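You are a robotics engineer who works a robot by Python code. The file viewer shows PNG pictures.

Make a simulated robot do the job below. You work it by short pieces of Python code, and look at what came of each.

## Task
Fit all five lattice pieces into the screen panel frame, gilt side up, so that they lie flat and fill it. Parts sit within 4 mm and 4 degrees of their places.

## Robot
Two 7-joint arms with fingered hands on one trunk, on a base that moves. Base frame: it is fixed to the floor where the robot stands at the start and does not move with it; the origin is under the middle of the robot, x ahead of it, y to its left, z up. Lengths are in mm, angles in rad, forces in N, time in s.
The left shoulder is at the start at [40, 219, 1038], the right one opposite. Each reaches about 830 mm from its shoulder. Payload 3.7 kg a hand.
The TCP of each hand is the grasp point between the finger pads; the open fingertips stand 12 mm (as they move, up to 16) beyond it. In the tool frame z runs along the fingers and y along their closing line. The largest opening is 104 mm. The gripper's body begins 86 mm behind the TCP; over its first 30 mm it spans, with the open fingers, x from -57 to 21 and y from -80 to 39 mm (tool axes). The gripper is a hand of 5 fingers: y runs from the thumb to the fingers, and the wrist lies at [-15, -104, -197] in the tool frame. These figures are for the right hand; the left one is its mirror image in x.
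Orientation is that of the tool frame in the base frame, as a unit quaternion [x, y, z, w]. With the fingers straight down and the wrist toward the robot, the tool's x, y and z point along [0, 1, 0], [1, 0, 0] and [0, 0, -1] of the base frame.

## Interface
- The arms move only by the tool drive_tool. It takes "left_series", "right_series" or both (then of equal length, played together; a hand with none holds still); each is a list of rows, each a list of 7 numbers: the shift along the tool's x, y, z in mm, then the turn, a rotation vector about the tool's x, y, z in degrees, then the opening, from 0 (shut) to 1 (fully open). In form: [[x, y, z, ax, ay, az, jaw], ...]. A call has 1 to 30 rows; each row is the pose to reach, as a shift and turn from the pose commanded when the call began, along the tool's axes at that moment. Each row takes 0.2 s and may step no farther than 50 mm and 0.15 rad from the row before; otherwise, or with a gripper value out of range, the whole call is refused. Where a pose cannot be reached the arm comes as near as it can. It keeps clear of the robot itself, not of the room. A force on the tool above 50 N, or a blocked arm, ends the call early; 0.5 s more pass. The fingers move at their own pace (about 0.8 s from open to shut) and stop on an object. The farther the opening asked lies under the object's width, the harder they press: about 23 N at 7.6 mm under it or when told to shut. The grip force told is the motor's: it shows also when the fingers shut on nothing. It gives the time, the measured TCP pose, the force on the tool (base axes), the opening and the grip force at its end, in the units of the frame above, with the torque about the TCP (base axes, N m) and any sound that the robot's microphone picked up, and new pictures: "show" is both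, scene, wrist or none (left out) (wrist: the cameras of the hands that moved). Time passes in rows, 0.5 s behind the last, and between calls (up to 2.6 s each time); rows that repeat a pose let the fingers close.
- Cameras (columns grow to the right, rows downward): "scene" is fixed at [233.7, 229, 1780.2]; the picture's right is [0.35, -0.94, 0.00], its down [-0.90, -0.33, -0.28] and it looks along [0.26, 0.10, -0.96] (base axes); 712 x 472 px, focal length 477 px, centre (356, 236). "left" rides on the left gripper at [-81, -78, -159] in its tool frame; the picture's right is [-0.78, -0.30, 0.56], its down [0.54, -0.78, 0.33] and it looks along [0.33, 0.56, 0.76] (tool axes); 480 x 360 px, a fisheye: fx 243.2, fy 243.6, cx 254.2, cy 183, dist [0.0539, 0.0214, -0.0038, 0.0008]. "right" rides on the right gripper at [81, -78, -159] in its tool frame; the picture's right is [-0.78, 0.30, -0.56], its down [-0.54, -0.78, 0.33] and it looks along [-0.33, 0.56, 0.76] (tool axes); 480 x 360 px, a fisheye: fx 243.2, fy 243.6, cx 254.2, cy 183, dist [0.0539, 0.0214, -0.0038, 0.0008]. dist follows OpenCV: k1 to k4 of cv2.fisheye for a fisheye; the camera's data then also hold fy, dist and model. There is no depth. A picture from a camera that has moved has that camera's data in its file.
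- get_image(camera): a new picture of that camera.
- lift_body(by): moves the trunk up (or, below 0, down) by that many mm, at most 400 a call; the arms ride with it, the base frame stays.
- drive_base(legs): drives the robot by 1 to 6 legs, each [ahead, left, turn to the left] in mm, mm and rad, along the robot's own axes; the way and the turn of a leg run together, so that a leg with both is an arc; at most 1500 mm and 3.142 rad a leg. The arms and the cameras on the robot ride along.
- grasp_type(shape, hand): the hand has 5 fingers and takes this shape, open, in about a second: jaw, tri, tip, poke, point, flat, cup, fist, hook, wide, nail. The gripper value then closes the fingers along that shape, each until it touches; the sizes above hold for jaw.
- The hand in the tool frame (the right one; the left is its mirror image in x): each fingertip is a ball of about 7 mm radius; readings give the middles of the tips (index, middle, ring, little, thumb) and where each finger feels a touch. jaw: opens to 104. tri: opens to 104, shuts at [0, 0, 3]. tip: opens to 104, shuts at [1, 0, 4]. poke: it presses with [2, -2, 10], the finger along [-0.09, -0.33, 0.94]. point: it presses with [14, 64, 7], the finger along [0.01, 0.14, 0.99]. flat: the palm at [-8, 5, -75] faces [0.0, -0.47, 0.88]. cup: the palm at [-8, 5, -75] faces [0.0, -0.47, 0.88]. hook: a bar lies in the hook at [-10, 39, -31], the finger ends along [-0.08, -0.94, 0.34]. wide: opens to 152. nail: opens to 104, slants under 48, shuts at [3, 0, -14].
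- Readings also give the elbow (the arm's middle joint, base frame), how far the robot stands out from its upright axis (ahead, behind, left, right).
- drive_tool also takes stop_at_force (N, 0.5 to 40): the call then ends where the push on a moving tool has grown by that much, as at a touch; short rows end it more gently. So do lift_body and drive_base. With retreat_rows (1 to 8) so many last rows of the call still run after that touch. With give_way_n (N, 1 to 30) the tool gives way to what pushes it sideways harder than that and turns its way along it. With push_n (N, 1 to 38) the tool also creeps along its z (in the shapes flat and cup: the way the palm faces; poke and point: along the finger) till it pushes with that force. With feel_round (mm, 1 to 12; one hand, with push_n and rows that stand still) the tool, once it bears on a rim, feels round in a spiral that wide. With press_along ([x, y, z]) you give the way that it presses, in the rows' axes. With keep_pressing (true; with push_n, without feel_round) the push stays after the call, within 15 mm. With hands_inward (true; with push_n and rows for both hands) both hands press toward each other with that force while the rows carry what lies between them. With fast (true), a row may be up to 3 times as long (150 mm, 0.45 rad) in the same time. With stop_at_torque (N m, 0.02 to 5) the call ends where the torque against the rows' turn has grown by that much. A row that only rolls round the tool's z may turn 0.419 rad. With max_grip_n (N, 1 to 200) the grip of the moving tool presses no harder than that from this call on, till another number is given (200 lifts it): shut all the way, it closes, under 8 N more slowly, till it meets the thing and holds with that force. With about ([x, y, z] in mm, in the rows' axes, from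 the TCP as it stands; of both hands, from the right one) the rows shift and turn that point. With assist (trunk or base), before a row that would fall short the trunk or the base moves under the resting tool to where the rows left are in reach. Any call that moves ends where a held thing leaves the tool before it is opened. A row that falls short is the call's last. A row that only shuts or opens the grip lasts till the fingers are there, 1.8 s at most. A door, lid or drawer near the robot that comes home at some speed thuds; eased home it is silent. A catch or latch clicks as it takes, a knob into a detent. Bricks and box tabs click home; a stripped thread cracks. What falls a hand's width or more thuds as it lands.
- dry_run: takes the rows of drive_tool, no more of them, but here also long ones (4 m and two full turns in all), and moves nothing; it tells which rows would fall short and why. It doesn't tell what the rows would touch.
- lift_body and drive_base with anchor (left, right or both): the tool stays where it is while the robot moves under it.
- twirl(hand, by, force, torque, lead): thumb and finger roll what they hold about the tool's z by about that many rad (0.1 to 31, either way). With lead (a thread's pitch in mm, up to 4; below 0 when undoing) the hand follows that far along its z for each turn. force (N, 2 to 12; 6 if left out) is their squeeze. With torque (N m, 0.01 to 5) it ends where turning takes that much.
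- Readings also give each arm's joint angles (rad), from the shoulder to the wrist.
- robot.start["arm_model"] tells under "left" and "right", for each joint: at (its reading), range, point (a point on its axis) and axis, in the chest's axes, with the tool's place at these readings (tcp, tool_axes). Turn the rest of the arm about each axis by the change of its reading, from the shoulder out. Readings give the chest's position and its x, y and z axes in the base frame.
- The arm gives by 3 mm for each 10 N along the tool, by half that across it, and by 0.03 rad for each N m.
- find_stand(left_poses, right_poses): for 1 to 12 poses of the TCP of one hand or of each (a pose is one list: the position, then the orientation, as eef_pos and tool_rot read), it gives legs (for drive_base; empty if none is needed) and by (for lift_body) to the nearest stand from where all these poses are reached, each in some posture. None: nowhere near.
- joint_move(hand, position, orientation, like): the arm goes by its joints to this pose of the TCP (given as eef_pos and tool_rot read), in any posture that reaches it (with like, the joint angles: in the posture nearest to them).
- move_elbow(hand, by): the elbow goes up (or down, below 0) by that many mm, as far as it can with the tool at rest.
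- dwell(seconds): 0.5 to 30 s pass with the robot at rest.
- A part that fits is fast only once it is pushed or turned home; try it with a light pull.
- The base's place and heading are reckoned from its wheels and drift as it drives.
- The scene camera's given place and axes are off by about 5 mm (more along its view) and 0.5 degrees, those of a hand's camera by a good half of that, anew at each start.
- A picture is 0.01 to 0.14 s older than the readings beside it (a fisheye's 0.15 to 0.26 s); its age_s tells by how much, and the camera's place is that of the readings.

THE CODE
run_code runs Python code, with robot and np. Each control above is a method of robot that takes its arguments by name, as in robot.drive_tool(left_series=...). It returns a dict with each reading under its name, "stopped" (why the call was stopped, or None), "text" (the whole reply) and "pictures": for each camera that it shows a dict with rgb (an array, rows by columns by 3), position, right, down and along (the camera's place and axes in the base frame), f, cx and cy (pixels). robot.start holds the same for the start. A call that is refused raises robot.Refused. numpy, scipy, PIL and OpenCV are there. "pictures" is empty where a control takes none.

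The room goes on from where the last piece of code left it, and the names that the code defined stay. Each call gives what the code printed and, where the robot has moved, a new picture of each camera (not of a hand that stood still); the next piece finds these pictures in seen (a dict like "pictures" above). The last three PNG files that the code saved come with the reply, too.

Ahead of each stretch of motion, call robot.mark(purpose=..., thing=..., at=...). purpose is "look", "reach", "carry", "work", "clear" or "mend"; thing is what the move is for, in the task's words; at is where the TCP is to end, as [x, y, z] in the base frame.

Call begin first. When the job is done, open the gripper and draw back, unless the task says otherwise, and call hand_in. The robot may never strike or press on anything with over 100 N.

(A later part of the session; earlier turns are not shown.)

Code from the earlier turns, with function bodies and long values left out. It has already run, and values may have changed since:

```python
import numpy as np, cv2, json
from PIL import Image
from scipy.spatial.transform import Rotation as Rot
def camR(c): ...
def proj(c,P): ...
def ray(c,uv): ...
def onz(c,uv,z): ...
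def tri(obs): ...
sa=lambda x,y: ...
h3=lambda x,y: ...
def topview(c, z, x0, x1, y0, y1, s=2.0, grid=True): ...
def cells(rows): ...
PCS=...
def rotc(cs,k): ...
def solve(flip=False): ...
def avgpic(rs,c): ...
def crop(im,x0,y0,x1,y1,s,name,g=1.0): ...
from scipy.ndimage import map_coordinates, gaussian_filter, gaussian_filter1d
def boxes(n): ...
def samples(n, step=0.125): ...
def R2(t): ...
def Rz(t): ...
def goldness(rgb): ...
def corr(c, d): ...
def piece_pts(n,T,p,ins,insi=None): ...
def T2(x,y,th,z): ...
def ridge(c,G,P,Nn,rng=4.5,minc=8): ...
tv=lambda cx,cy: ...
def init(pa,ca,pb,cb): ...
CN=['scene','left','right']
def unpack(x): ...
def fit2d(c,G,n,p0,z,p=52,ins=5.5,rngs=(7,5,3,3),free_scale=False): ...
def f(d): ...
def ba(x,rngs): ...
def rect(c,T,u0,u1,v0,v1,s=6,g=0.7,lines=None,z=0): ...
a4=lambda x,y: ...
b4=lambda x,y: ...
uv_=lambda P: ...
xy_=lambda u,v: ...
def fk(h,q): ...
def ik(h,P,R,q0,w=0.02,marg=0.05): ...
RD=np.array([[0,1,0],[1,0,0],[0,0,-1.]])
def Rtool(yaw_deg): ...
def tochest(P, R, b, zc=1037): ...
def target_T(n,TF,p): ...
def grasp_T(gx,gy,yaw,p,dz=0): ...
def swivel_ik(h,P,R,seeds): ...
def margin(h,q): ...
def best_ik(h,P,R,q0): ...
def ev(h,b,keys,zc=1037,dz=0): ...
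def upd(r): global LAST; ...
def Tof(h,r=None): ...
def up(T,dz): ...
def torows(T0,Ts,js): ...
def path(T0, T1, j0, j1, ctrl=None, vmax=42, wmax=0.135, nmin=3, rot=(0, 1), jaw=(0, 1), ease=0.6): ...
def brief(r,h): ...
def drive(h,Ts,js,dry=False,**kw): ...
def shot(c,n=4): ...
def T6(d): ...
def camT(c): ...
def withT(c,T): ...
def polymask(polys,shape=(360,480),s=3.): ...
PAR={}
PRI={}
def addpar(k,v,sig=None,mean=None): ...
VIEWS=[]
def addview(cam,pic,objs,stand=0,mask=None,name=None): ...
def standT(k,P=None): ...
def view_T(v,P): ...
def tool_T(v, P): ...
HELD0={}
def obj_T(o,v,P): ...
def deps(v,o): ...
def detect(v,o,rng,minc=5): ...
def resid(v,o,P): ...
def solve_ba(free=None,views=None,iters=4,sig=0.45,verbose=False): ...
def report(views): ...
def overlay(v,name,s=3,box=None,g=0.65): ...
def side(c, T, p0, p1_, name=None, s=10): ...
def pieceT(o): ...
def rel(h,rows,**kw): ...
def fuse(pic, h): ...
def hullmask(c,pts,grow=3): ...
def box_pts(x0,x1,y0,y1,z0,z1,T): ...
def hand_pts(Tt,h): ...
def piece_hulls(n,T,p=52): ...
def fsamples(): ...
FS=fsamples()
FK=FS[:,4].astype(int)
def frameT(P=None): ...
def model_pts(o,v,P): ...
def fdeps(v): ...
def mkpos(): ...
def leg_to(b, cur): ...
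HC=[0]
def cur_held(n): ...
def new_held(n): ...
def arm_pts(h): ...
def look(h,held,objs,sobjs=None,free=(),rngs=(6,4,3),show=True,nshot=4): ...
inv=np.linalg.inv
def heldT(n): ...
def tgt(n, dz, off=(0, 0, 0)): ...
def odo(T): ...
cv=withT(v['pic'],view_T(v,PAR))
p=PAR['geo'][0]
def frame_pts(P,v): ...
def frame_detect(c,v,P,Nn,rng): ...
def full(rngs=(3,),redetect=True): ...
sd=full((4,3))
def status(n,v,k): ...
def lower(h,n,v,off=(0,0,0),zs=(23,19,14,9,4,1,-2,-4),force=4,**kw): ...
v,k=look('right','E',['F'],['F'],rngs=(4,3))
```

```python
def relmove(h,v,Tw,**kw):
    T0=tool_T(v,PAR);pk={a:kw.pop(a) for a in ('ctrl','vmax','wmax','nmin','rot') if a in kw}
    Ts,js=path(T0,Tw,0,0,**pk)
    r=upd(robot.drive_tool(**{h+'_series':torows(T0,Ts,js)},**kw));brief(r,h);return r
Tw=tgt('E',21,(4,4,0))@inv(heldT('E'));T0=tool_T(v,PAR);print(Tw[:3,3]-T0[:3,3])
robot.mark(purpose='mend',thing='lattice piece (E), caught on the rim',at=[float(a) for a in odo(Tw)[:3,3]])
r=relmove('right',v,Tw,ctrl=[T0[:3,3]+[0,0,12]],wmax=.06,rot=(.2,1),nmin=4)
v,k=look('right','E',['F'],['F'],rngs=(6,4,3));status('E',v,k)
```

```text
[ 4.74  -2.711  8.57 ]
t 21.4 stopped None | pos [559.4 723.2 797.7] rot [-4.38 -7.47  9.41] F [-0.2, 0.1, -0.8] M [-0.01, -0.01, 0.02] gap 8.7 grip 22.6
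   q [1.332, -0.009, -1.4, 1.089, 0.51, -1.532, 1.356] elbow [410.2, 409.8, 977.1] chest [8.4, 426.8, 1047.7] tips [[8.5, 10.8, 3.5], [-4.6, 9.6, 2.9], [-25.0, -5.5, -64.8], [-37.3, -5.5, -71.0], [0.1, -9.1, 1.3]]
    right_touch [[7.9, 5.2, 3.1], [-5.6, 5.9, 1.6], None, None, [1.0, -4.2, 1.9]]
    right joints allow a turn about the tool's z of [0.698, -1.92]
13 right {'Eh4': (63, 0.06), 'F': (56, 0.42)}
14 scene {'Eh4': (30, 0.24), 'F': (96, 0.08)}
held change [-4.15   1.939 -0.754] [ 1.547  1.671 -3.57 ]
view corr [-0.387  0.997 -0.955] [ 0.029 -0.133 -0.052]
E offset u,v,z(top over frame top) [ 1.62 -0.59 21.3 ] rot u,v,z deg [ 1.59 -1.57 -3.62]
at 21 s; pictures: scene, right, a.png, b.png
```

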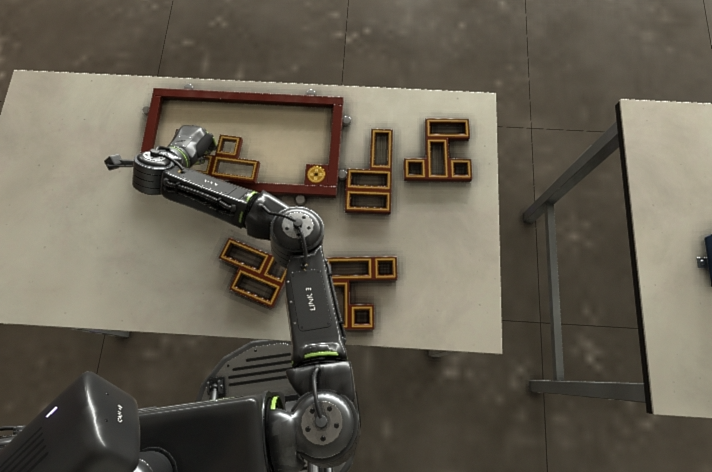

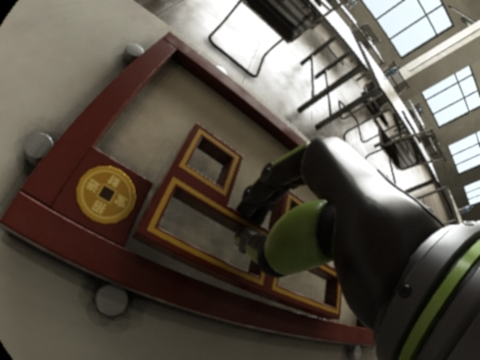

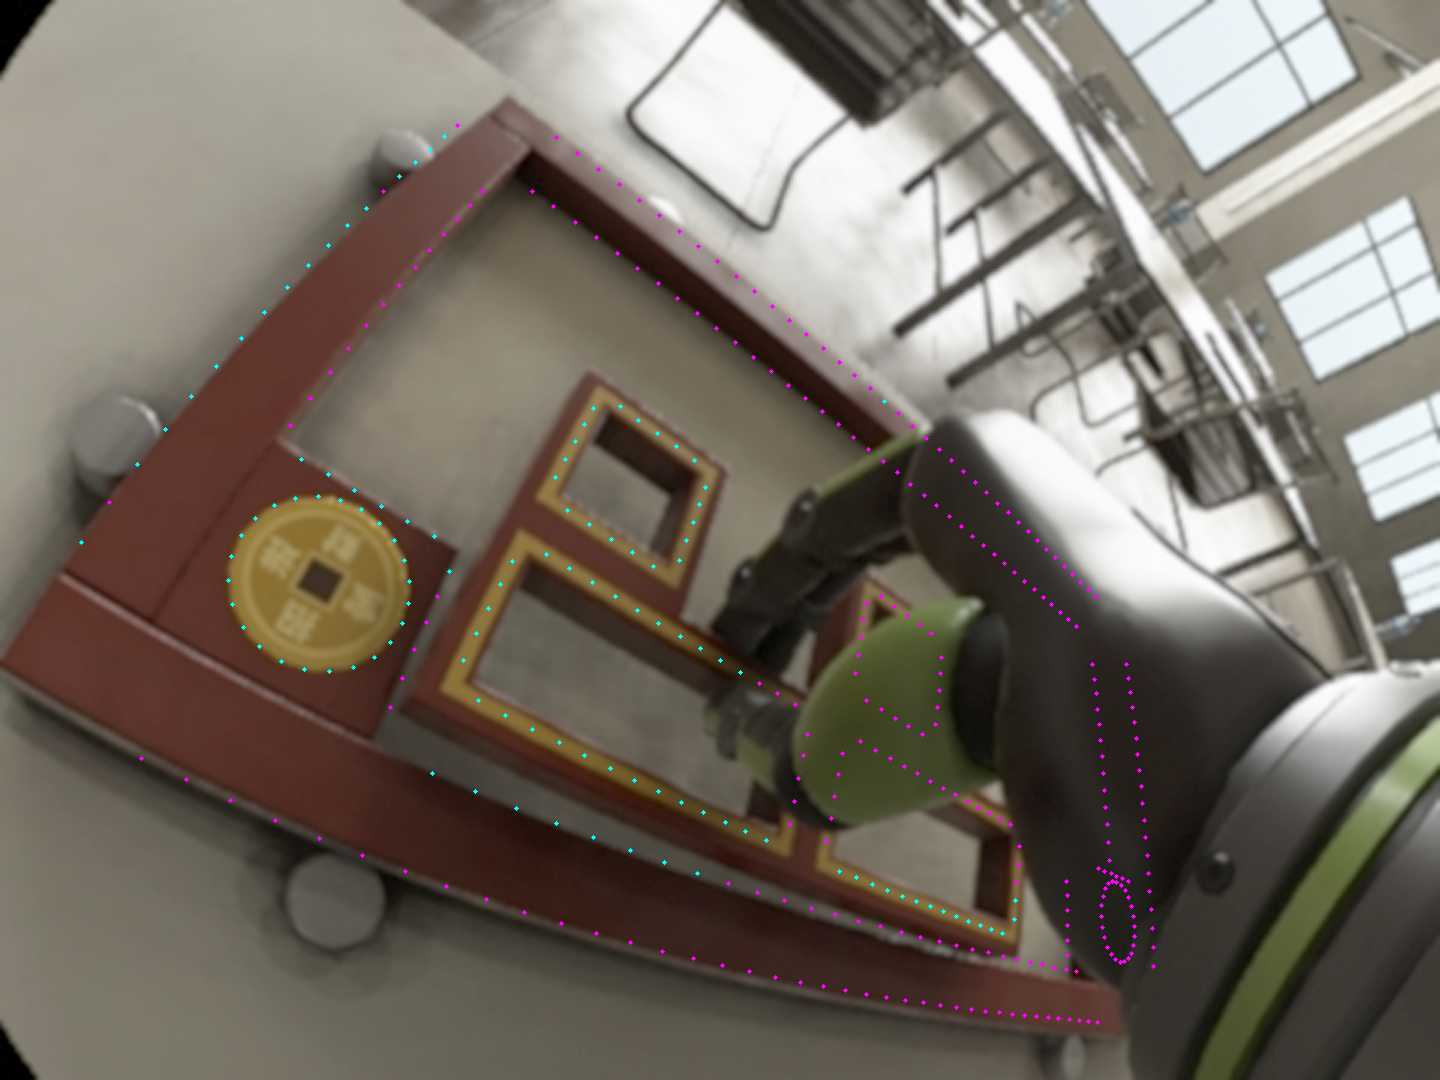

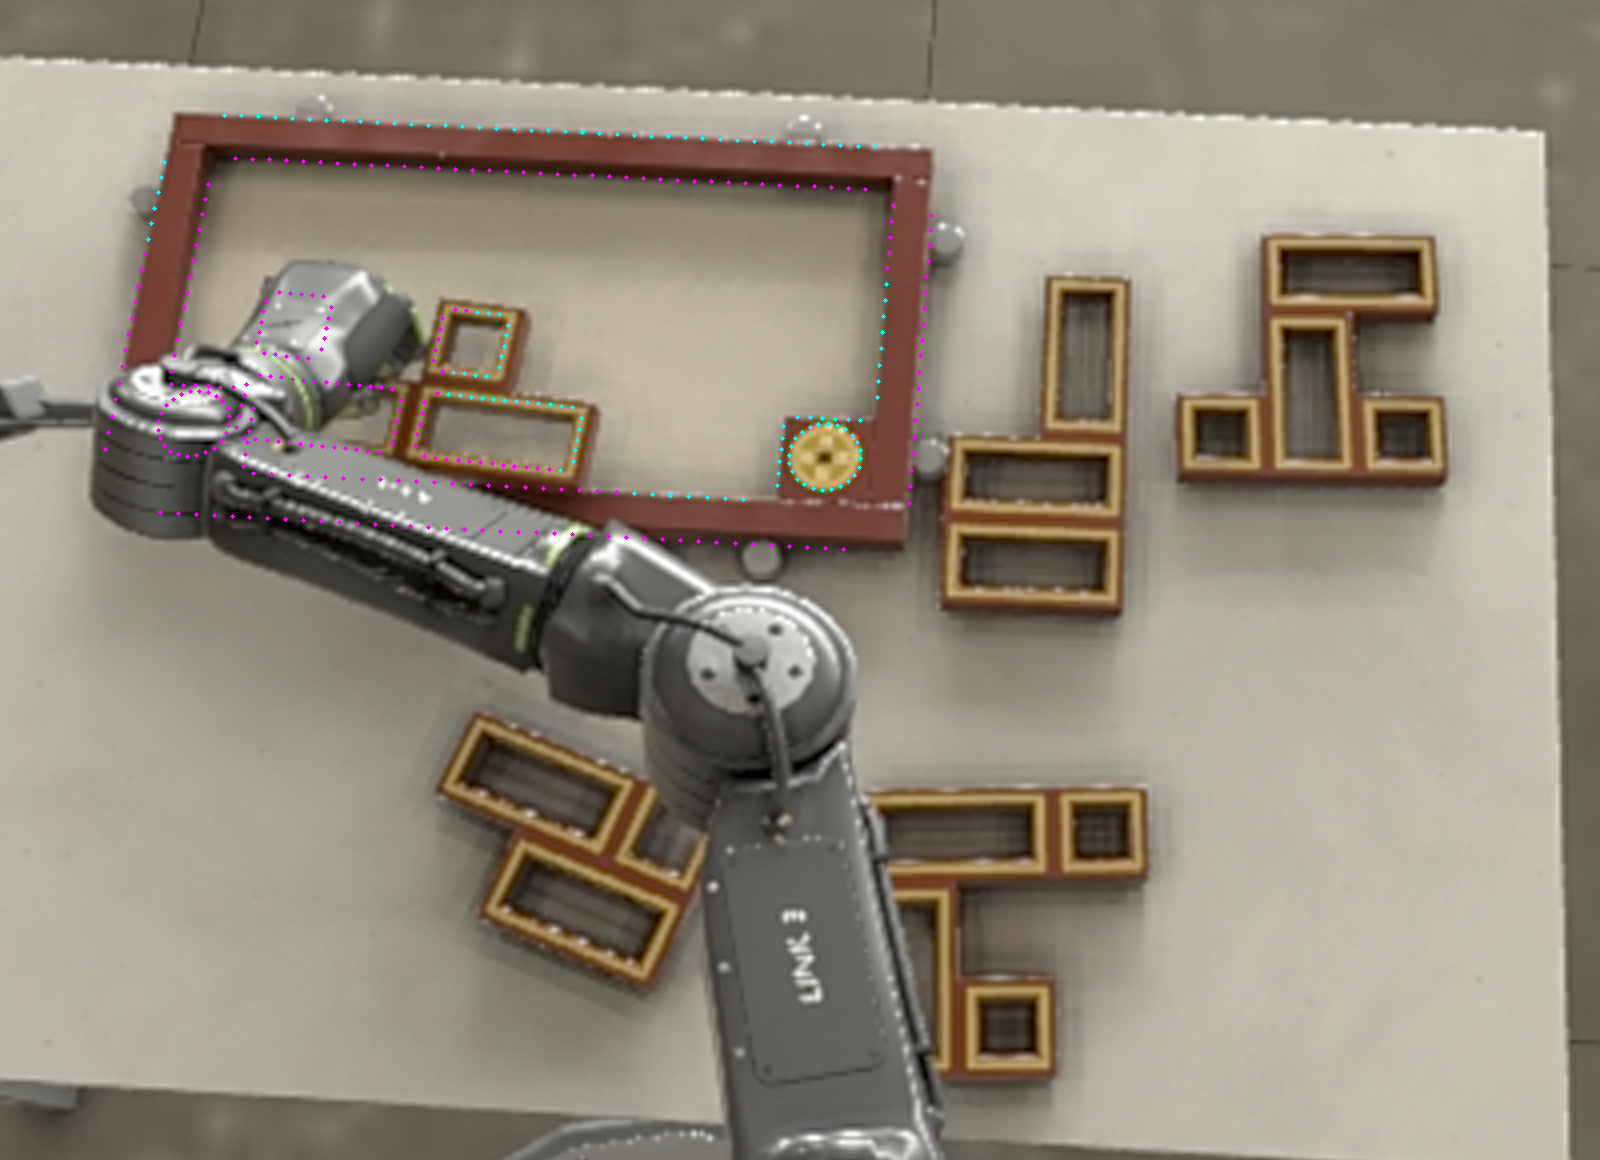

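```python
VS=np.array([1.3,1.3,1.3,.004,.004,.004])
for q in PAR:
    if q[0]=='v': PRI[q]=(np.zeros(6),VS)
for q in ['Eh3','Eh4']: PRI[q]=(np.zeros(6),np.array([20,20,20,.3,.3,.3]))
sd=full((4,3));report(VIEWS[7:])
for q in ['geo','F','Fg','eb:right','st1','cam:right']: print(q,PAR[q],sd[q])
F=frameT()
for i,kk in [(7,'Eh1'),(9,'Eh2'),(11,'Eh3'),(13,'Eh4')]:
    w=VIEWS[i];T=inv(F)@tool_T(w,PAR);print(i,'tool in frame',T[:3,3],np.degrees(Rot.from_matrix(T[:3,:3]@(Rz(np.pi/2)@RD).T).as_rotvec()),'corr',PAR['v%d'%i][:3],np.degrees(PAR['v%d'%i][3:]))
    status('E',w,kk)
    H=HELD0[kk]@T6(PAR[kk]);print('    TCP in piece',inv(H)[:3,3])
overlay(v,'a.png')
```

```text
7 right {'Eh1': (70, 0.04), 'C0': (24, 0.14)}
8 scene {'Eh1': (31, 0.07), 'F': (91, 0.1), 'A0': (108, 0.05), 'B0': (112, 0.04)}
9 right {'Eh2': (70, 0.04), 'F': (79, 0.14)}
10 scene {'Eh2': (21, 0.1), 'F': (86, 0.1), 'A0': (108, 0.05), 'B0': (112, 0.04)}
11 right {'Eh3': (63, 0.04), 'F': (59, 0.16)}
12 scene {'Eh3': (28, 0.03), 'F': (89, 0.1)}
13 right {'Eh4': (63, 0.05), 'F': (58, 0.26)}
14 scene {'Eh4': (30, 0.23), 'F': (96, 0.08)}
geo [ 52.004   6.764 776.898] [0.129 0.019 0.845]
F [469.777 842.418  -1.275] [2.006 1.997 0.003]
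Fg [ 2.64   1.525 19.818  1.266  1.134 19.915 14.    17.   ] [0.442 0.139 0.262 0.143 0.388 0.112 3.    3.   ]
eb:right [ 0.274  0.146 -0.84 ] [0.154 0.102 0.133]
st1 [-0.199 -1.72  -0.393  0.001  0.001  0.02 ] [1.858 2.167 0.795 0.002 0.001 0.003]
cam:right [ 1.667  1.876  1.309  0.003  0.002 -0.002] [0.722 0.663 0.861 0.002 0.002 0.002]
7 tool in frame [  68.358 -153.569   70.59 ] [  0.038   0.777 116.265] corr [0.571 0.765 0.59 ] [0.08  0.094 0.188]
E offset u,v,z(top over frame top) [ -84.93 -178.31   72.59] rot u,v,z deg [ -1.9    0.06 113.16]
    TCP in piece [58.786 75.958 -2.44 ]
9 tool in frame [128.207  45.036  24.499] [ 1.745 -1.238  3.352] corr [-0.476  0.73  -0.383] [ 0.135  0.191 -0.042]
E offset u,v,z(top over frame top) [ 0.93 -0.15 27.16] rot u,v,z deg [-0.04 -0.43  0.27]
    TCP in piece [58.728 75.26  -2.508]
11 tool in frame [125.984  45.607   8.852] [ 1.846 -0.816  3.097] corr [-0.494 -1.504  0.885] [-0.169  0.271  0.087]
E offset u,v,z(top over frame top) [ 0.23  4.13 10.29] rot u,v,z deg [-5.18  4.43  9.5 ]
    TCP in piece [58.752 73.933 -3.107]
13 tool in frame [129.701  46.685  17.238] [ 6.622 -4.811 -6.077] corr [ 1.101  1.766 -0.506] [ 0.219 -0.593  0.035]
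E offset u,v,z(top over frame top) [ 1.69 -0.15 20.11] rot u,v,z deg [ 1.51 -0.98 -3.32]
    TCP in piece [58.372 75.793 -2.616]
at 21 s; pictures: a.png
```

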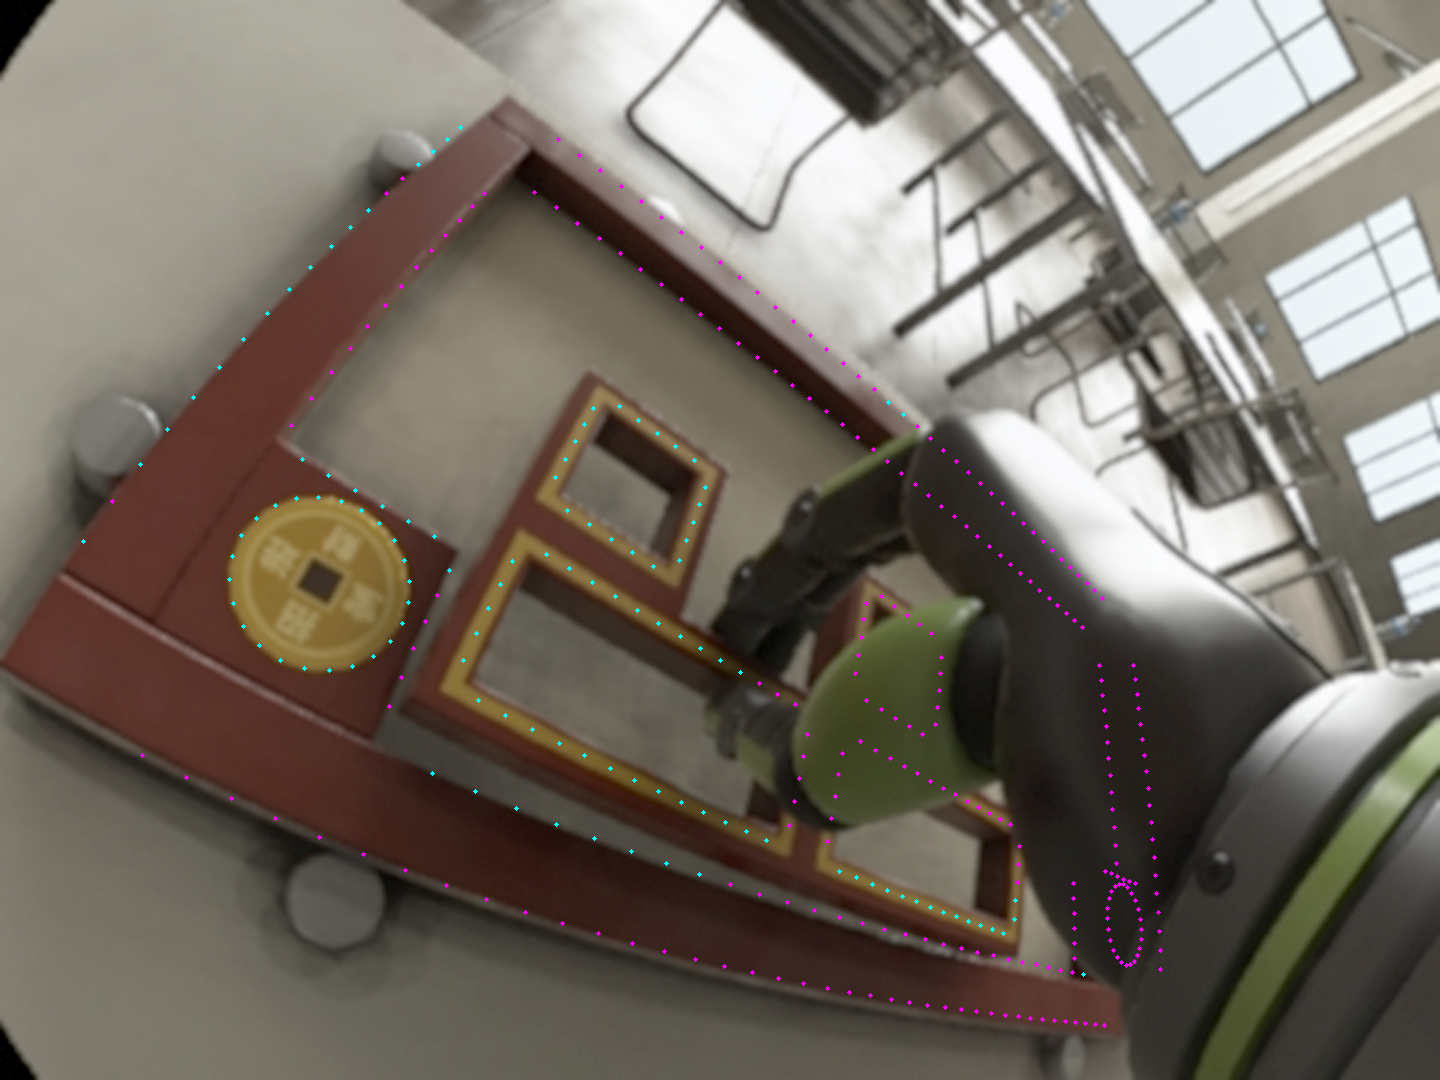

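```python
for i in (9,11,13):
    w=VIEWS[i];r_=resid(w,'F',PAR);ok=w['obs']['F'][2];f=FS[ok];keys_=[(int(a[4]),a[2],a[3]) if a[4]!=3 else (3,0,0) for a in f]
    print(i,{(kk[0],int(kk[1]),int(kk[2])):np.round(r_[[q==kk for q in keys_]],1)[::2].tolist() for kk in sorted(set(keys_))})
cv=withT(v['pic'],view_T(v,PAR));p=PAR['geo'][0]
Image.fromarray(rect(cv,frameT(),-40,300,-40,240,4,g=.5,lines=p)).save('a.png')
rs=[robot.get_image(camera='right') for i in range(2)];print([r_['taken'] for r_ in rs],[r_['pictures']['right']['position'] for r_ in rs])
d=np.abs(rs[0]['pictures']['right']['rgb'].astype(float)-v['pic']['rgb']);print(d.mean(),gaussian_filter(d.mean(2),1.5).max())
```

```text
9 {(0, 0, 1): [0.4, 0.4, 0.3, -0.0, -0.0, 0.2, 0.1, -0.5, -0.5, -0.3, -0.1, 0.0, -0.0], (1, -1, 0): [3.6, 0.5, 0.1, 0.1, -0.0, 0.0, 0.1, 0.1], (1, 0, 1): [0.0, 0.0, -0.1, 0.0], (2, 0, 1): [-0.5, -0.2, -0.1], (3, 0, 0): [-0.2, 0.4, -0.0, 0.3, -0.0, -0.3, -0.1, -0.1, 0.0, 0.2, 0.0, -0.3]}
11 {(0, 0, 1): [-0.3, -0.2, 0.2, 0.1, 0.1], (1, -1, 0): [3.8, 0.2, 0.0, 0.1, 0.1, 0.2, -0.1, -0.1], (1, 0, 1): [0.1, -0.1], (2, 0, 1): [-0.4, -0.0, 0.2], (3, 0, 0): [0.0, 0.1, -0.2, 0.5, -0.1, -0.4, -0.1, -0.0, -0.0, 0.3, -0.1, -0.3]}
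13 {(0, 0, 1): [0.4, -0.1, -0.6, -1.0, 1.6], (1, -1, 0): [4.7, 1.3, -0.0, -0.3, -0.4, -0.9, -1.1, -1.6], (1, 0, 1): [0.2], (2, 0, 1): [0.0, -0.0, -0.0], (2, 1, 0): [0.1], (3, 0, 0): [-0.5, -0.3, 0.1, 0.6, -0.0, 0.0, 0.1, 0.0, 0.2, 0.4, -0.3, -0.5]}
['', ''] [array([449.1, 799.5, 939.4]), array([449.1, 799.5, 939.4])]
6.103121141975309 17.369408101151937
at 21 s; pictures: a.png
```

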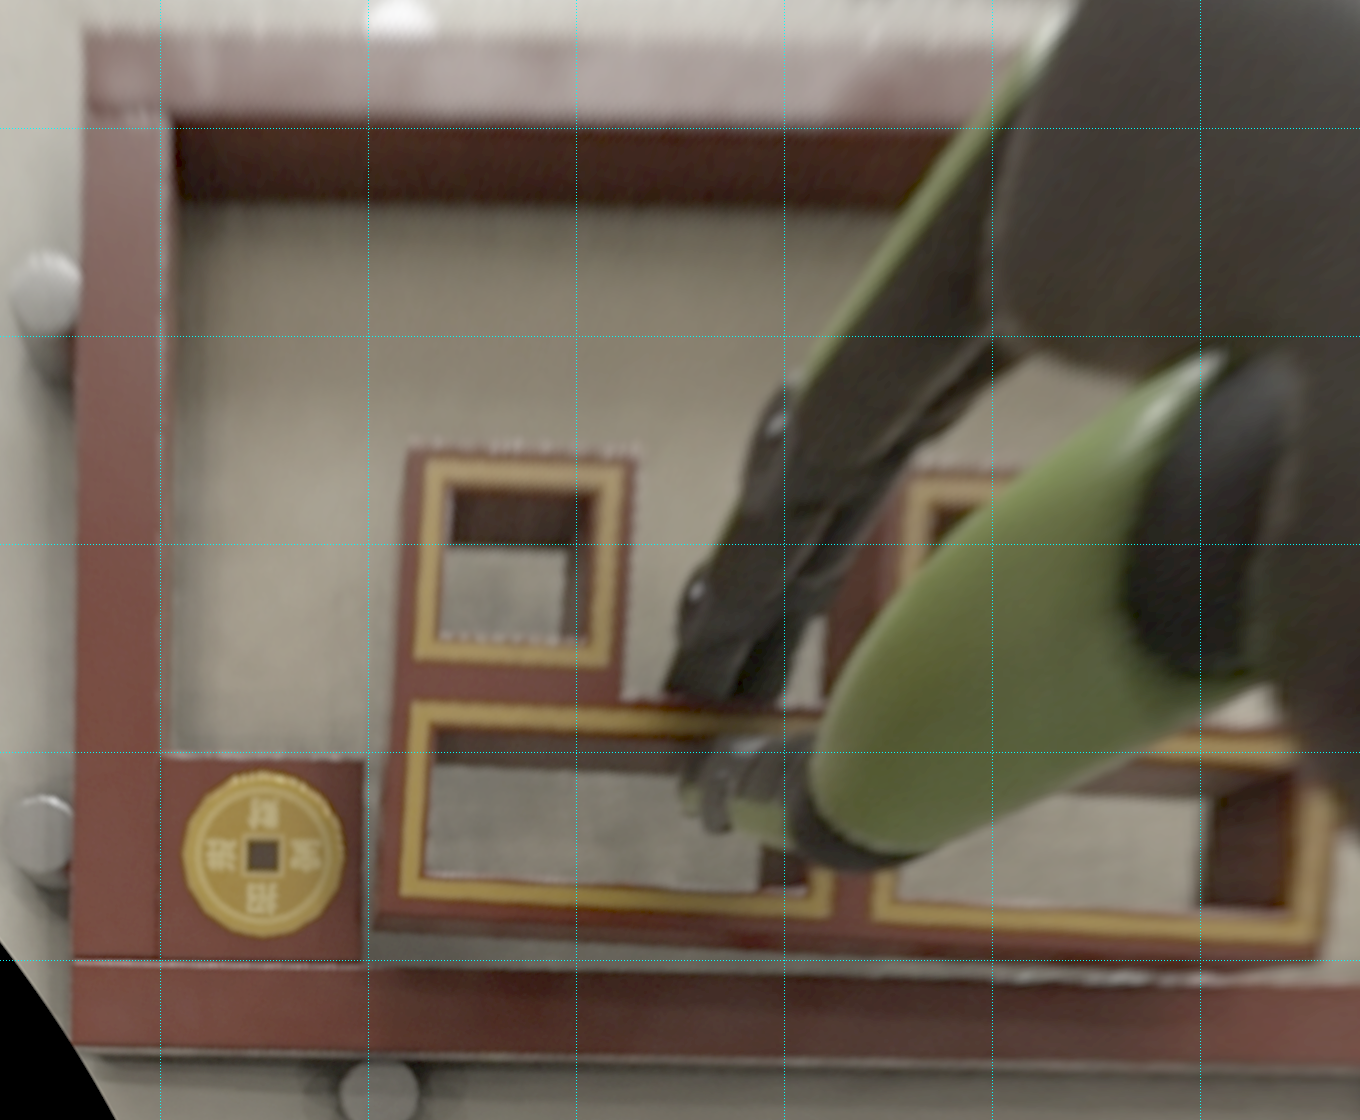

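```python
pn=shot('right');print({a:b for a,b in pn.items() if a!='rgb'});print(rs[0]['text'])
g=lambda im:cv2.equalizeHist(cv2.cvtColor(im,cv2.COLOR_RGB2GRAY))
fl=cv2.calcOpticalFlowFarneback(g(v['pic']['rgb']),g(pn['rgb']),None,.5,2,21,5,7,1.5,0)
for (a,b) in [(105,193),(165,40),(200,160),(330,300),(240,60),(380,100),(300,240)]: print((a,b),fl[b,a])
fl=cv2.calcOpticalFlowFarneback(g(seen['right']['rgb']),g(pn['rgb']),None,.5,2,21,5,7,1.5,0)
for (a,b) in [(105,193),(165,40),(200,160),(330,300),(240,60),(380,100),(300,240)]: print((a,b),fl[b,a])
sn=shot('scene');fl=cv2.calcOpticalFlowFarneback(g(VIEWS[14]['pic']['rgb']),g(sn['rgb']),None,.5,2,15,5,7,1.5,0)
for (a,b) in [(230,146),(252,170),(150,160),(316,174)]: print((a,b),fl[b,a])
```

```text
{'position': array([449.1, 799.5, 939.4]), 'right': array([ 0.336, -0.678,  0.654]), 'down': array([-0.631, -0.677, -0.378]), 'along': array([ 0.699, -0.286, -0.655]), 'f': 243.2, 'cx': 254.2, 'cy': 183.0, 'fy': 243.6, 'dist': array([ 0.054,  0.021, -0.004,  0.001]), 'model': 'fisheye', 'age_s': 0.212}
taken
(105, 193) [-0.002  0.001]
(165, 40) [-0.004  0.01 ]
(200, 160) [ 0.009 -0.001]
(330, 300) [0.002 0.008]
(240, 60) [-0.028 -0.024]
(380, 100) [-0.012 -0.006]
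(300, 240) [-0.013  0.077]
(105, 193) [-0.009  0.005]
(165, 40) [-0.014  0.006]
(200, 160) [-0.006 -0.008]
(330, 300) [-0.   -0.01]
(240, 60) [-0.086 -0.069]
(380, 100) [-0.011 -0.009]
(300, 240) [ 0.013 -0.115]
(230, 146) [-0.002 -0.002]
(252, 170) [-0.001 -0.002]
(150, 160) [-0.003 -0.002]
(316, 174) [ 0.001 -0.002]
at 21 s; pictures: none, as the robot has not moved
```

```python
r=upd(robot.dwell(seconds=0.5));brief(r,'right')
pn2=shot('right')
fl=cv2.calcOpticalFlowFarneback(g(pn['rgb']),g(pn2['rgb']),None,.5,2,21,5,7,1.5,0)
for (a,b) in [(105,193),(165,40),(200,160),(330,300),(240,60),(380,100),(300,240)]: print((a,b),fl[b,a])
print(pn2['position'],camR(pn2)@camR(pn).T)
```

```text
t 21.9 stopped None | pos [559.5 723.1 798. ] rot [-4.46 -7.55  9.41] F [0.3, -0.1, 0.2] M [0.04, 0.03, 0.02] gap 9.6 grip 22.7
   q [1.332, -0.009, -1.4, 1.089, 0.51, -1.532, 1.356] elbow [410.2, 409.8, 977.1] chest [8.4, 426.7, 1047.7] tips [[8.5, 10.8, 3.5], [-6.3, 10.4, 2.0], [-25.0, -5.5, -64.8], [-37.3, -5.5, -71.0], [1.5, -9.1, 1.4]]
    left_mean force [-0.02, -0.3, 0.03]
    right_mean force [0.67, -0.19, -1.02]
    right_touch [[7.9, 5.9, 2.5], [-5.2, 6.1, 2.4], None, None, [1.4, -3.8, 1.5]]
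(105, 193) [-3.128  3.362]
(165, 40) [-6.029 -0.883]
(200, 160) [ 3.561 -2.218]
(330, 300) [-2.366  7.611]
(240, 60) [-8.473 -2.565]
(380, 100) [-7.557 -3.474]
(300, 240) [0.009 0.081]
[449.2 799.3 939.7] [[ 1. -0. -0.]
 [ 0.  1.  0.]
 [ 0. -0.  1.]]
at 22 s; pictures: scene
```

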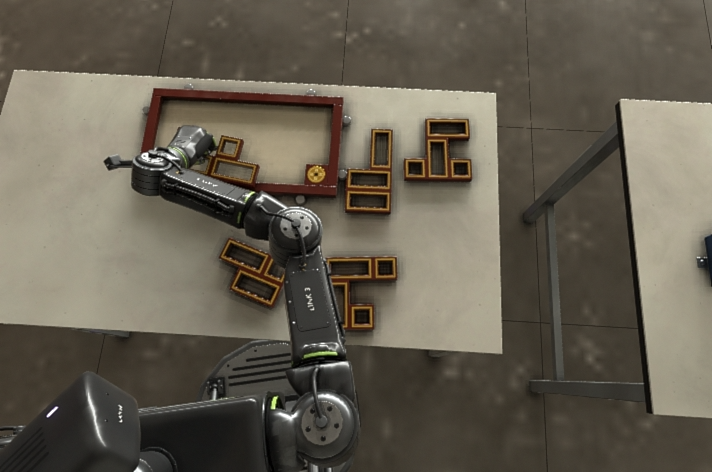

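```python
for i in (3,4,5,7,9,11,13): PRI['v%d'%i]=(np.zeros(6),np.array([2.5,2.5,2.5,.008,.008,.008])*(3 if i>=11 else 1))
for i in (6,8,10,12,14): VIEWS[i]['objs']=[o for o in VIEWS[i]['objs'] if o[0]=='F' or o[1]!='h']
VS=np.array([.8,.8,.8,.002,.002,.002])
def new_held(n):
    k0=cur_held(n);HC[0]+=1;k=n+'h%d'%HC[0];HELD0[k]=HELD0[k0]@T6(PAR[k0]);addpar(k,np.zeros(6),[10,10,10,.2,.2,.2]);return k
# drop outer-edge samples near the pegs
PEG=((FK==1)&(np.abs(FS[:,2])>.5)&((np.abs(FS[:,1]-.5)<.35)|(np.abs(FS[:,1]-3.2)<.35)))|((FK==1)&(np.abs(FS[:,3])>.5)&((np.abs(FS[:,0]-1.15)<.35)|(np.abs(FS[:,0]-6.9)<.35)))
_fd=frame_detect
def frame_detect(c,v,P,Nn,rng):
    uv,ok=_fd(c,v,P,Nn,rng);return uv,ok&~PEG
v,k=look('right','E',['F'],['F'],free=['st1'],rngs=(8,6,4,3,3));status('E',v,k)
sd=full((5,3));report(VIEWS[9:])
for q in ['geo','F','Fg','eb:right','st1','cam:right']: print(q,PAR[q],sd[q])
F=frameT()
for i,kk in [(9,'Eh2'),(11,'Eh3'),(13,'Eh4'),(v['i'],k)]:
    w=VIEWS[i];T=inv(F)@tool_T(w,PAR);print(i,'tool in frame',T[:3,3],np.degrees(Rot.from_matrix(T[:3,:3]@(Rz(np.pi/2)@RD).T).as_rotvec()),'corr',PAR['v%d'%i][:3],np.degrees(PAR['v%d'%i][3:]))
    status('E',w,kk)
overlay(v,'a.png')
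```

```text
15 right {'Eh5': (70, 0.04), 'F': (52, 0.24)}
16 scene {'Eh5': (30, 0.12), 'F': (88, 0.09)}
held change [-4.634  3.866  1.711] [-0.462  1.006 -3.772]
view corr [-0.285  0.136  0.213] [0.043 0.074 0.012]
E offset u,v,z(top over frame top) [ 2.21 -0.96 20.91] rot u,v,z deg [ 2.85 -1.28 -8.28]
9 right {'Eh2': (70, 0.05), 'F': (77, 0.14)}
10 scene {'F': (79, 0.1), 'A0': (108, 0.05), 'B0': (112, 0.04)}
11 right {'Eh3': (63, 0.04), 'F': (54, 0.17)}
12 scene {'F': (80, 0.1)}
13 right {'Eh4': (63, 0.05), 'F': (55, 0.18)}
14 scene {'F': (86, 0.08)}
15 right {'Eh5': (70, 0.04), 'F': (53, 0.18)}
16 scene {'Eh5': (30, 0.13), 'F': (88, 0.09)}
geo [ 51.968   6.757 776.927] [0.137 0.02  0.864]
F [469.565 841.807  -1.274] [2.164 2.098 0.003]
Fg [ 1.74   1.277 20.653  0.978  1.877 20.114 14.    17.   ] [0.449 0.128 0.247 0.135 0.384 0.111 3.    3.   ]
eb:right [ 0.447  0.084 -0.798] [0.157 0.099 0.148]
st1 [-3.067  2.18  -0.375  0.     0.     0.01 ] [2.095 2.463 0.853 0.002 0.002 0.003]
cam:right [ 1.548  1.501  1.017  0.002  0.001 -0.002] [0.895 0.844 1.018 0.002 0.002 0.002]
9 tool in frame [128.825  45.157  26.595] [ 1.463 -1.277  3.558] corr [ 0.916  0.832 -1.307] [ 0.358 -0.27  -0.724]
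E offset u,v,z(top over frame top) [ 1.14 -0.14 29.4 ] rot u,v,z deg [-0.33 -0.47  0.44]
11 tool in frame [126.598  45.558  10.344] [ 1.613 -0.696  3.259] corr [ 0.822 -0.862  0.243] [ 0.111 -0.273 -0.453]
E offset u,v,z(top over frame top) [ 0.41  3.91 11.86] rot u,v,z deg [-5.5   4.62  9.62]
13 tool in frame [130.159  47.706  19.383] [ 5.808 -4.852 -5.207] corr [ 3.88   1.099 -0.943] [ 0.48  -1.564 -1.305]
E offset u,v,z(top over frame top) [ 1.73  1.05 22.41] rot u,v,z deg [ 0.63 -0.96 -2.48]
15 tool in frame [131.298  47.884  19.001] [ 6.845 -5.45  -7.074] corr [-0.345  0.194  0.202] [-0.01   0.037  0.119]
E offset u,v,z(top over frame top) [ 2.23 -0.96 22.01] rot u,v,z deg [ 2.67 -1.01 -8.12]
at 22 s; pictures: b.png, a.png
```

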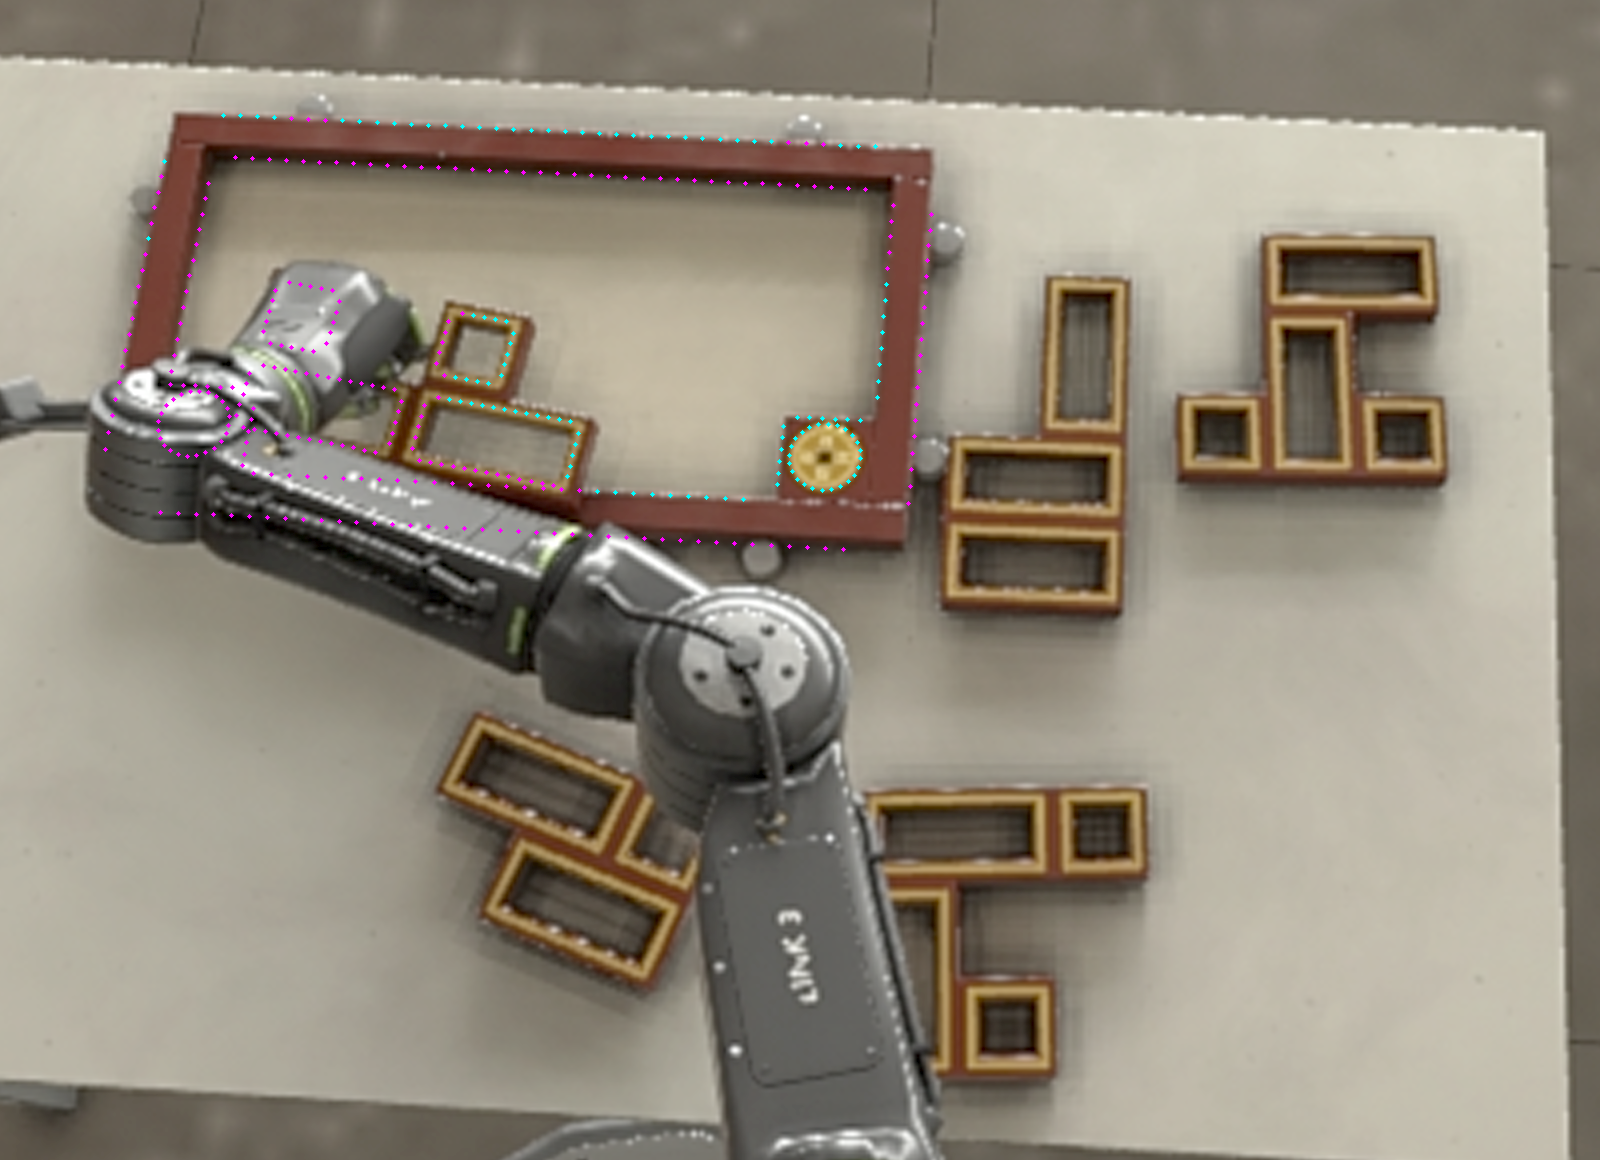

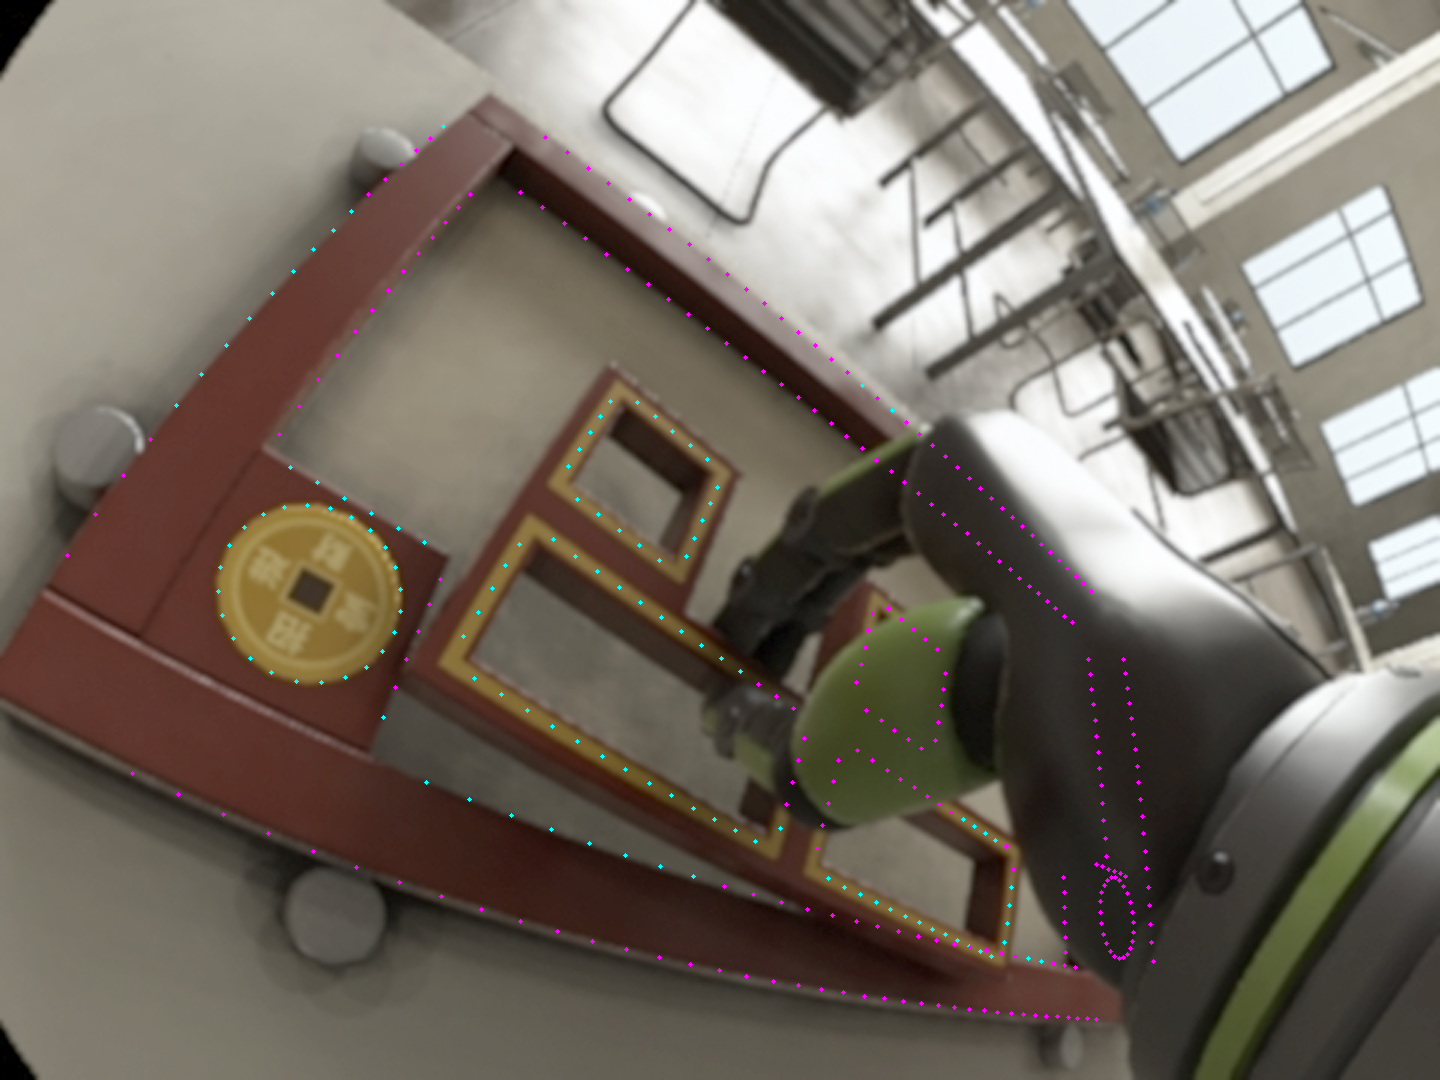

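```python
import matplotlib; matplotlib.use('Agg'); import matplotlib.pyplot as plt
def prof(w,T,a,b,nrm,z=0,ts=np.arange(-6,14,.1)):
    c=withT(w['pic'],view_T(w,PAR));a=np.array(a,float);b=np.array(b,float);acc=0
    for s in np.linspace(0,1,15):
        Q=np.c_[a+(b-a)*s+np.outer(ts,nrm),np.full(len(ts),z)]@T[:3,:3].T+T[:3,3];uv=proj(c,Q)
        acc=acc+np.array([map_coordinates(c['rgb'][...,j].astype(float),[uv[:,1],uv[:,0]],order=3) for j in range(3)])/15
    cam=(inv(T)@np.r_[c['position'],1])[:3];m=(a+b)/2
    return ts,acc,(cam[:2]-m)@np.array(nrm)/(cam[2]-z)
fig,ax=plt.subplots(3,3,figsize=(16,11));ax=ax.ravel();p=PAR['geo'][0]
L=[(9,'Eh2',(10,0),(40,0),(0,1),'E left end (d)'),(5,'Eh',(60,0),(95,0),(0,1),'E left end (c)'),(5,'Eh',(10,p),(40,p),(0,-1),'E d right side'),(5,'Eh',(p,56),(p,66),(1,0),'E c far side'),
   (9,'F',(p,8),(p,44),(-1,0),'block right'),(15,'F',(p,5),(p,20),(-1,0),'block right'),(15,'F',(60,0),(100,0),(0,-1),'near bar'),(9,'F',(8,p),(44,p),(0,-1),'block far'),(15,'F',(0,60),(0,120),(-1,0),'left bar')]
for a_,(i,o,a,b,nn,t) in zip(ax,L):
    w=VIEWS[i];T=frameT() if o=='F' else obj_T(o,w,PAR);ts,acc,sl=prof(w,T,a,b,nn)
    for j,col in enumerate('rgb'): a_.plot(ts,acc[j],col)
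    a_.set_title('%d %s camslope %.2f'%(i,t,sl));a_.set_xticks(range(-6,15));a_.grid()
plt.tight_layout();plt.savefig('a.png',dpi=90);plt.close()
```

```text
Traceback (most recent call last):
  File "code35", line 2, in <module>
    import matplotlib; matplotlib.use('Agg'); import matplotlib.pyplot as plt
    ^^^^^^^^^^^^^^^^^
ModuleNotFoundError: No module named 'matplotlib'
at 22 s; pictures: none, as the robot has not moved
```

```python
def prof(w,T,a,b,nrm,z=0,ts=np.arange(-4,13,.5)):
    c=withT(w['pic'],view_T(w,PAR));a=np.array(a,float);b=np.array(b,float);acc=0
    for s in np.linspace(0,1,15):
        Q=np.c_[a+(b-a)*s+np.outer(ts,nrm),np.full(len(ts),z)]@T[:3,:3].T+T[:3,3];uv=proj(c,Q)
        acc=acc+np.array([map_coordinates(c['rgb'][...,j].astype(float),[uv[:,1],uv[:,0]],order=3) for j in range(3)])/15
    cam=(inv(T)@np.r_[c['position'],1])[:3];m=(a+b)/2
    return ts,acc,(cam[:2]-m)@np.array(nrm)/(cam[2]-z)
p=PAR['geo'][0]
L=[(9,'Eh2',(10,0),(40,0),(0,1),'E left end (d)'),(5,'Eh',(60,0),(95,0),(0,1),'E left end (c)'),(5,'Eh',(10,p),(40,p),(0,-1),'E d right side'),(5,'Eh',(p,56),(p,66),(1,0),'E c far side'),(5,'Eh',(0,10),(0,40),(1,0),'E d far side'),
   (9,'F',(p,8),(p,44),(-1,0),'block right'),(15,'F',(p,5),(p,20),(-1,0),'block right'),(15,'F',(60,0),(100,0),(0,-1),'near bar'),(9,'F',(8,p),(44,p),(0,-1),'block far'),(15,'F',(0,60),(0,120),(-1,0),'left bar')]
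print('t  ',' '.join('%4.1f'%t for t in np.arange(-4,13,.5)))
for (i,o,a,b,nn,t) in L:
    w=VIEWS[i];T=frameT() if o=='F' else obj_T(o,w,PAR);ts,acc,sl=prof(w,T,a,b,nn)
    print(i,t,'slope %.2f'%sl);print('G  ',' '.join('%4d'%q for q in acc[1]));print('R  ',' '.join('%4d'%q for q in acc[0]))
```

```text
t   -4.0 -3.5 -3.0 -2.5 -2.0 -1.5 -1.0 -0.5  0.0  0.5  1.0  1.5  2.0  2.5  3.0  3.5  4.0  4.5  5.0  5.5  6.0  6.5  7.0  7.5  8.0  8.5  9.0  9.5 10.0 10.5 11.0 11.5 12.0 12.5
9 E left end (d) slope -0.01
G     93   93   92   92   91   91   89   83   73   57   40   29   25   24   24   26   32   44   58   71   78   82   82   79   72   60   49   45   49   53   54   52   51   50
R    102  102  101  100  100   99   98   94   86   72   59   51   49   50   51   52   58   69   83   96  103  107  107  104   96   84   72   66   67   68   66   62   59   58
5 E left end (c) slope -0.00
G    117  116  116  116  116  117  117  114  103   79   50   27   19   19   19   19   23   33   50   64   72   75   75   73   67   55   42   43   57   71   79   81   81   81
R    122  122  122  122  122  122  122  120  110   89   64   47   42   45   47   47   50   60   77   91   99  101  101  100   94   82   69   69   81   92   96   95   93   92
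5 E d right side slope 0.34
G     90   90   90   90   90   90   90   89   85   76   62   46   30   19   15   16   21   28   37   45   50   53   53   52   47   40   31   23   18   18   20   22   23   24
R     96   96   96   96   96   96   97   96   94   86   74   59   45   36   32   34   39   47   56   64   69   72   73   71   66   58   47   38   32   30   31   32   32   33
5 E c far side slope 0.63
G     41   40   39   37   36   34   32   30   28   25   22   17   13   10   10   11   17   25   35   42   48   50   50   47   42   33   24   16   12   12   12   14   15   16
R     43   42   41   40   38   37   35   35   34   34   33   31   29   29   29   31   36   44   53   61   66   68   68   65   60   51   41   33   28   25   24   24   24   24
5 E d far side slope 0.97
G     50   53   55   56   58   58   59   58   56   53   48   42   36   30   27   29   35   44   54   63   69   73   73   70   63   55   45   36   28   21   17   14   12   11
R     60   62   63   64   65   66   67   68   68   67   64   60   56   53   52   55   62   71   80   89   96   99   99   96   90   81   70   60   50   42   36   31   27   24
9 block right slope 0.00
G     19   19   22   27   34   39   42   42   38   32   23   15   11   11   11   11   11   11   12   13   15   19   24   28   33   36   39   43   46   49   52   54   57   58
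R     45   43   43   44   46   48   49   48   45   40   34   28   26   26   28   28   29   29   30   31   33   38   42   47   52   56   59   63   66   69   72   75   77   79
15 block right slope 0.15
G     29   29   29   29   28   28   28   28   25   21   15   11   10   10   10   11   12   13   14   15   15   17   19   22   25   28   31   33   36   39   43   46   47   49
R     36   35   35   35   35   34   35   35   34   32   29   27   28   29   30   32   33   35   37   38   39   40   42   46   49   52   55   58   61   64   67   70   72   74
15 near bar slope 0.23
G     40   40   40   39   39   39   39   38   38   37   32   24   15    9    8    8    8    8    8    9    9    9    9    9    9    9    9    9    9    9   10   10   10   10
R     44   44   44   43   42   42   42   42   42   41   38   32   25   21   21   22   22   23   23   24   24   24   25   25   25   25   25   25   25   25   26   26   26   26
9 block far slope 0.52
G     69   68   67   66   66   66   66   67   67   62   52   39   27   20   17   17   19   23   29   38   45   51   54   54   55   56   60   63   66   67   68   68   69   69
R     76   75   74   73   72   73   75   78   80   78   71   60   50   44   43   43   46   50   56   65   73   79   81   82   81   83   85   88   90   91   92   93   93   94
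15 left bar slope -0.18
G     60   61   60   57   53   49   47   47   45   42   39   35   32   29   27   27   27   27   27   27   27   27   26   27   27   27   26   27   27   27   27   27   27   27
R     67   68   68   68   66   66   68   70   71   70   69   67   64   62   60   60   60   60   60   60   60   60   60   60   60   60   60   60   60   60   60   60   60   60
at 22 s; pictures: none, as the robot has not moved
```

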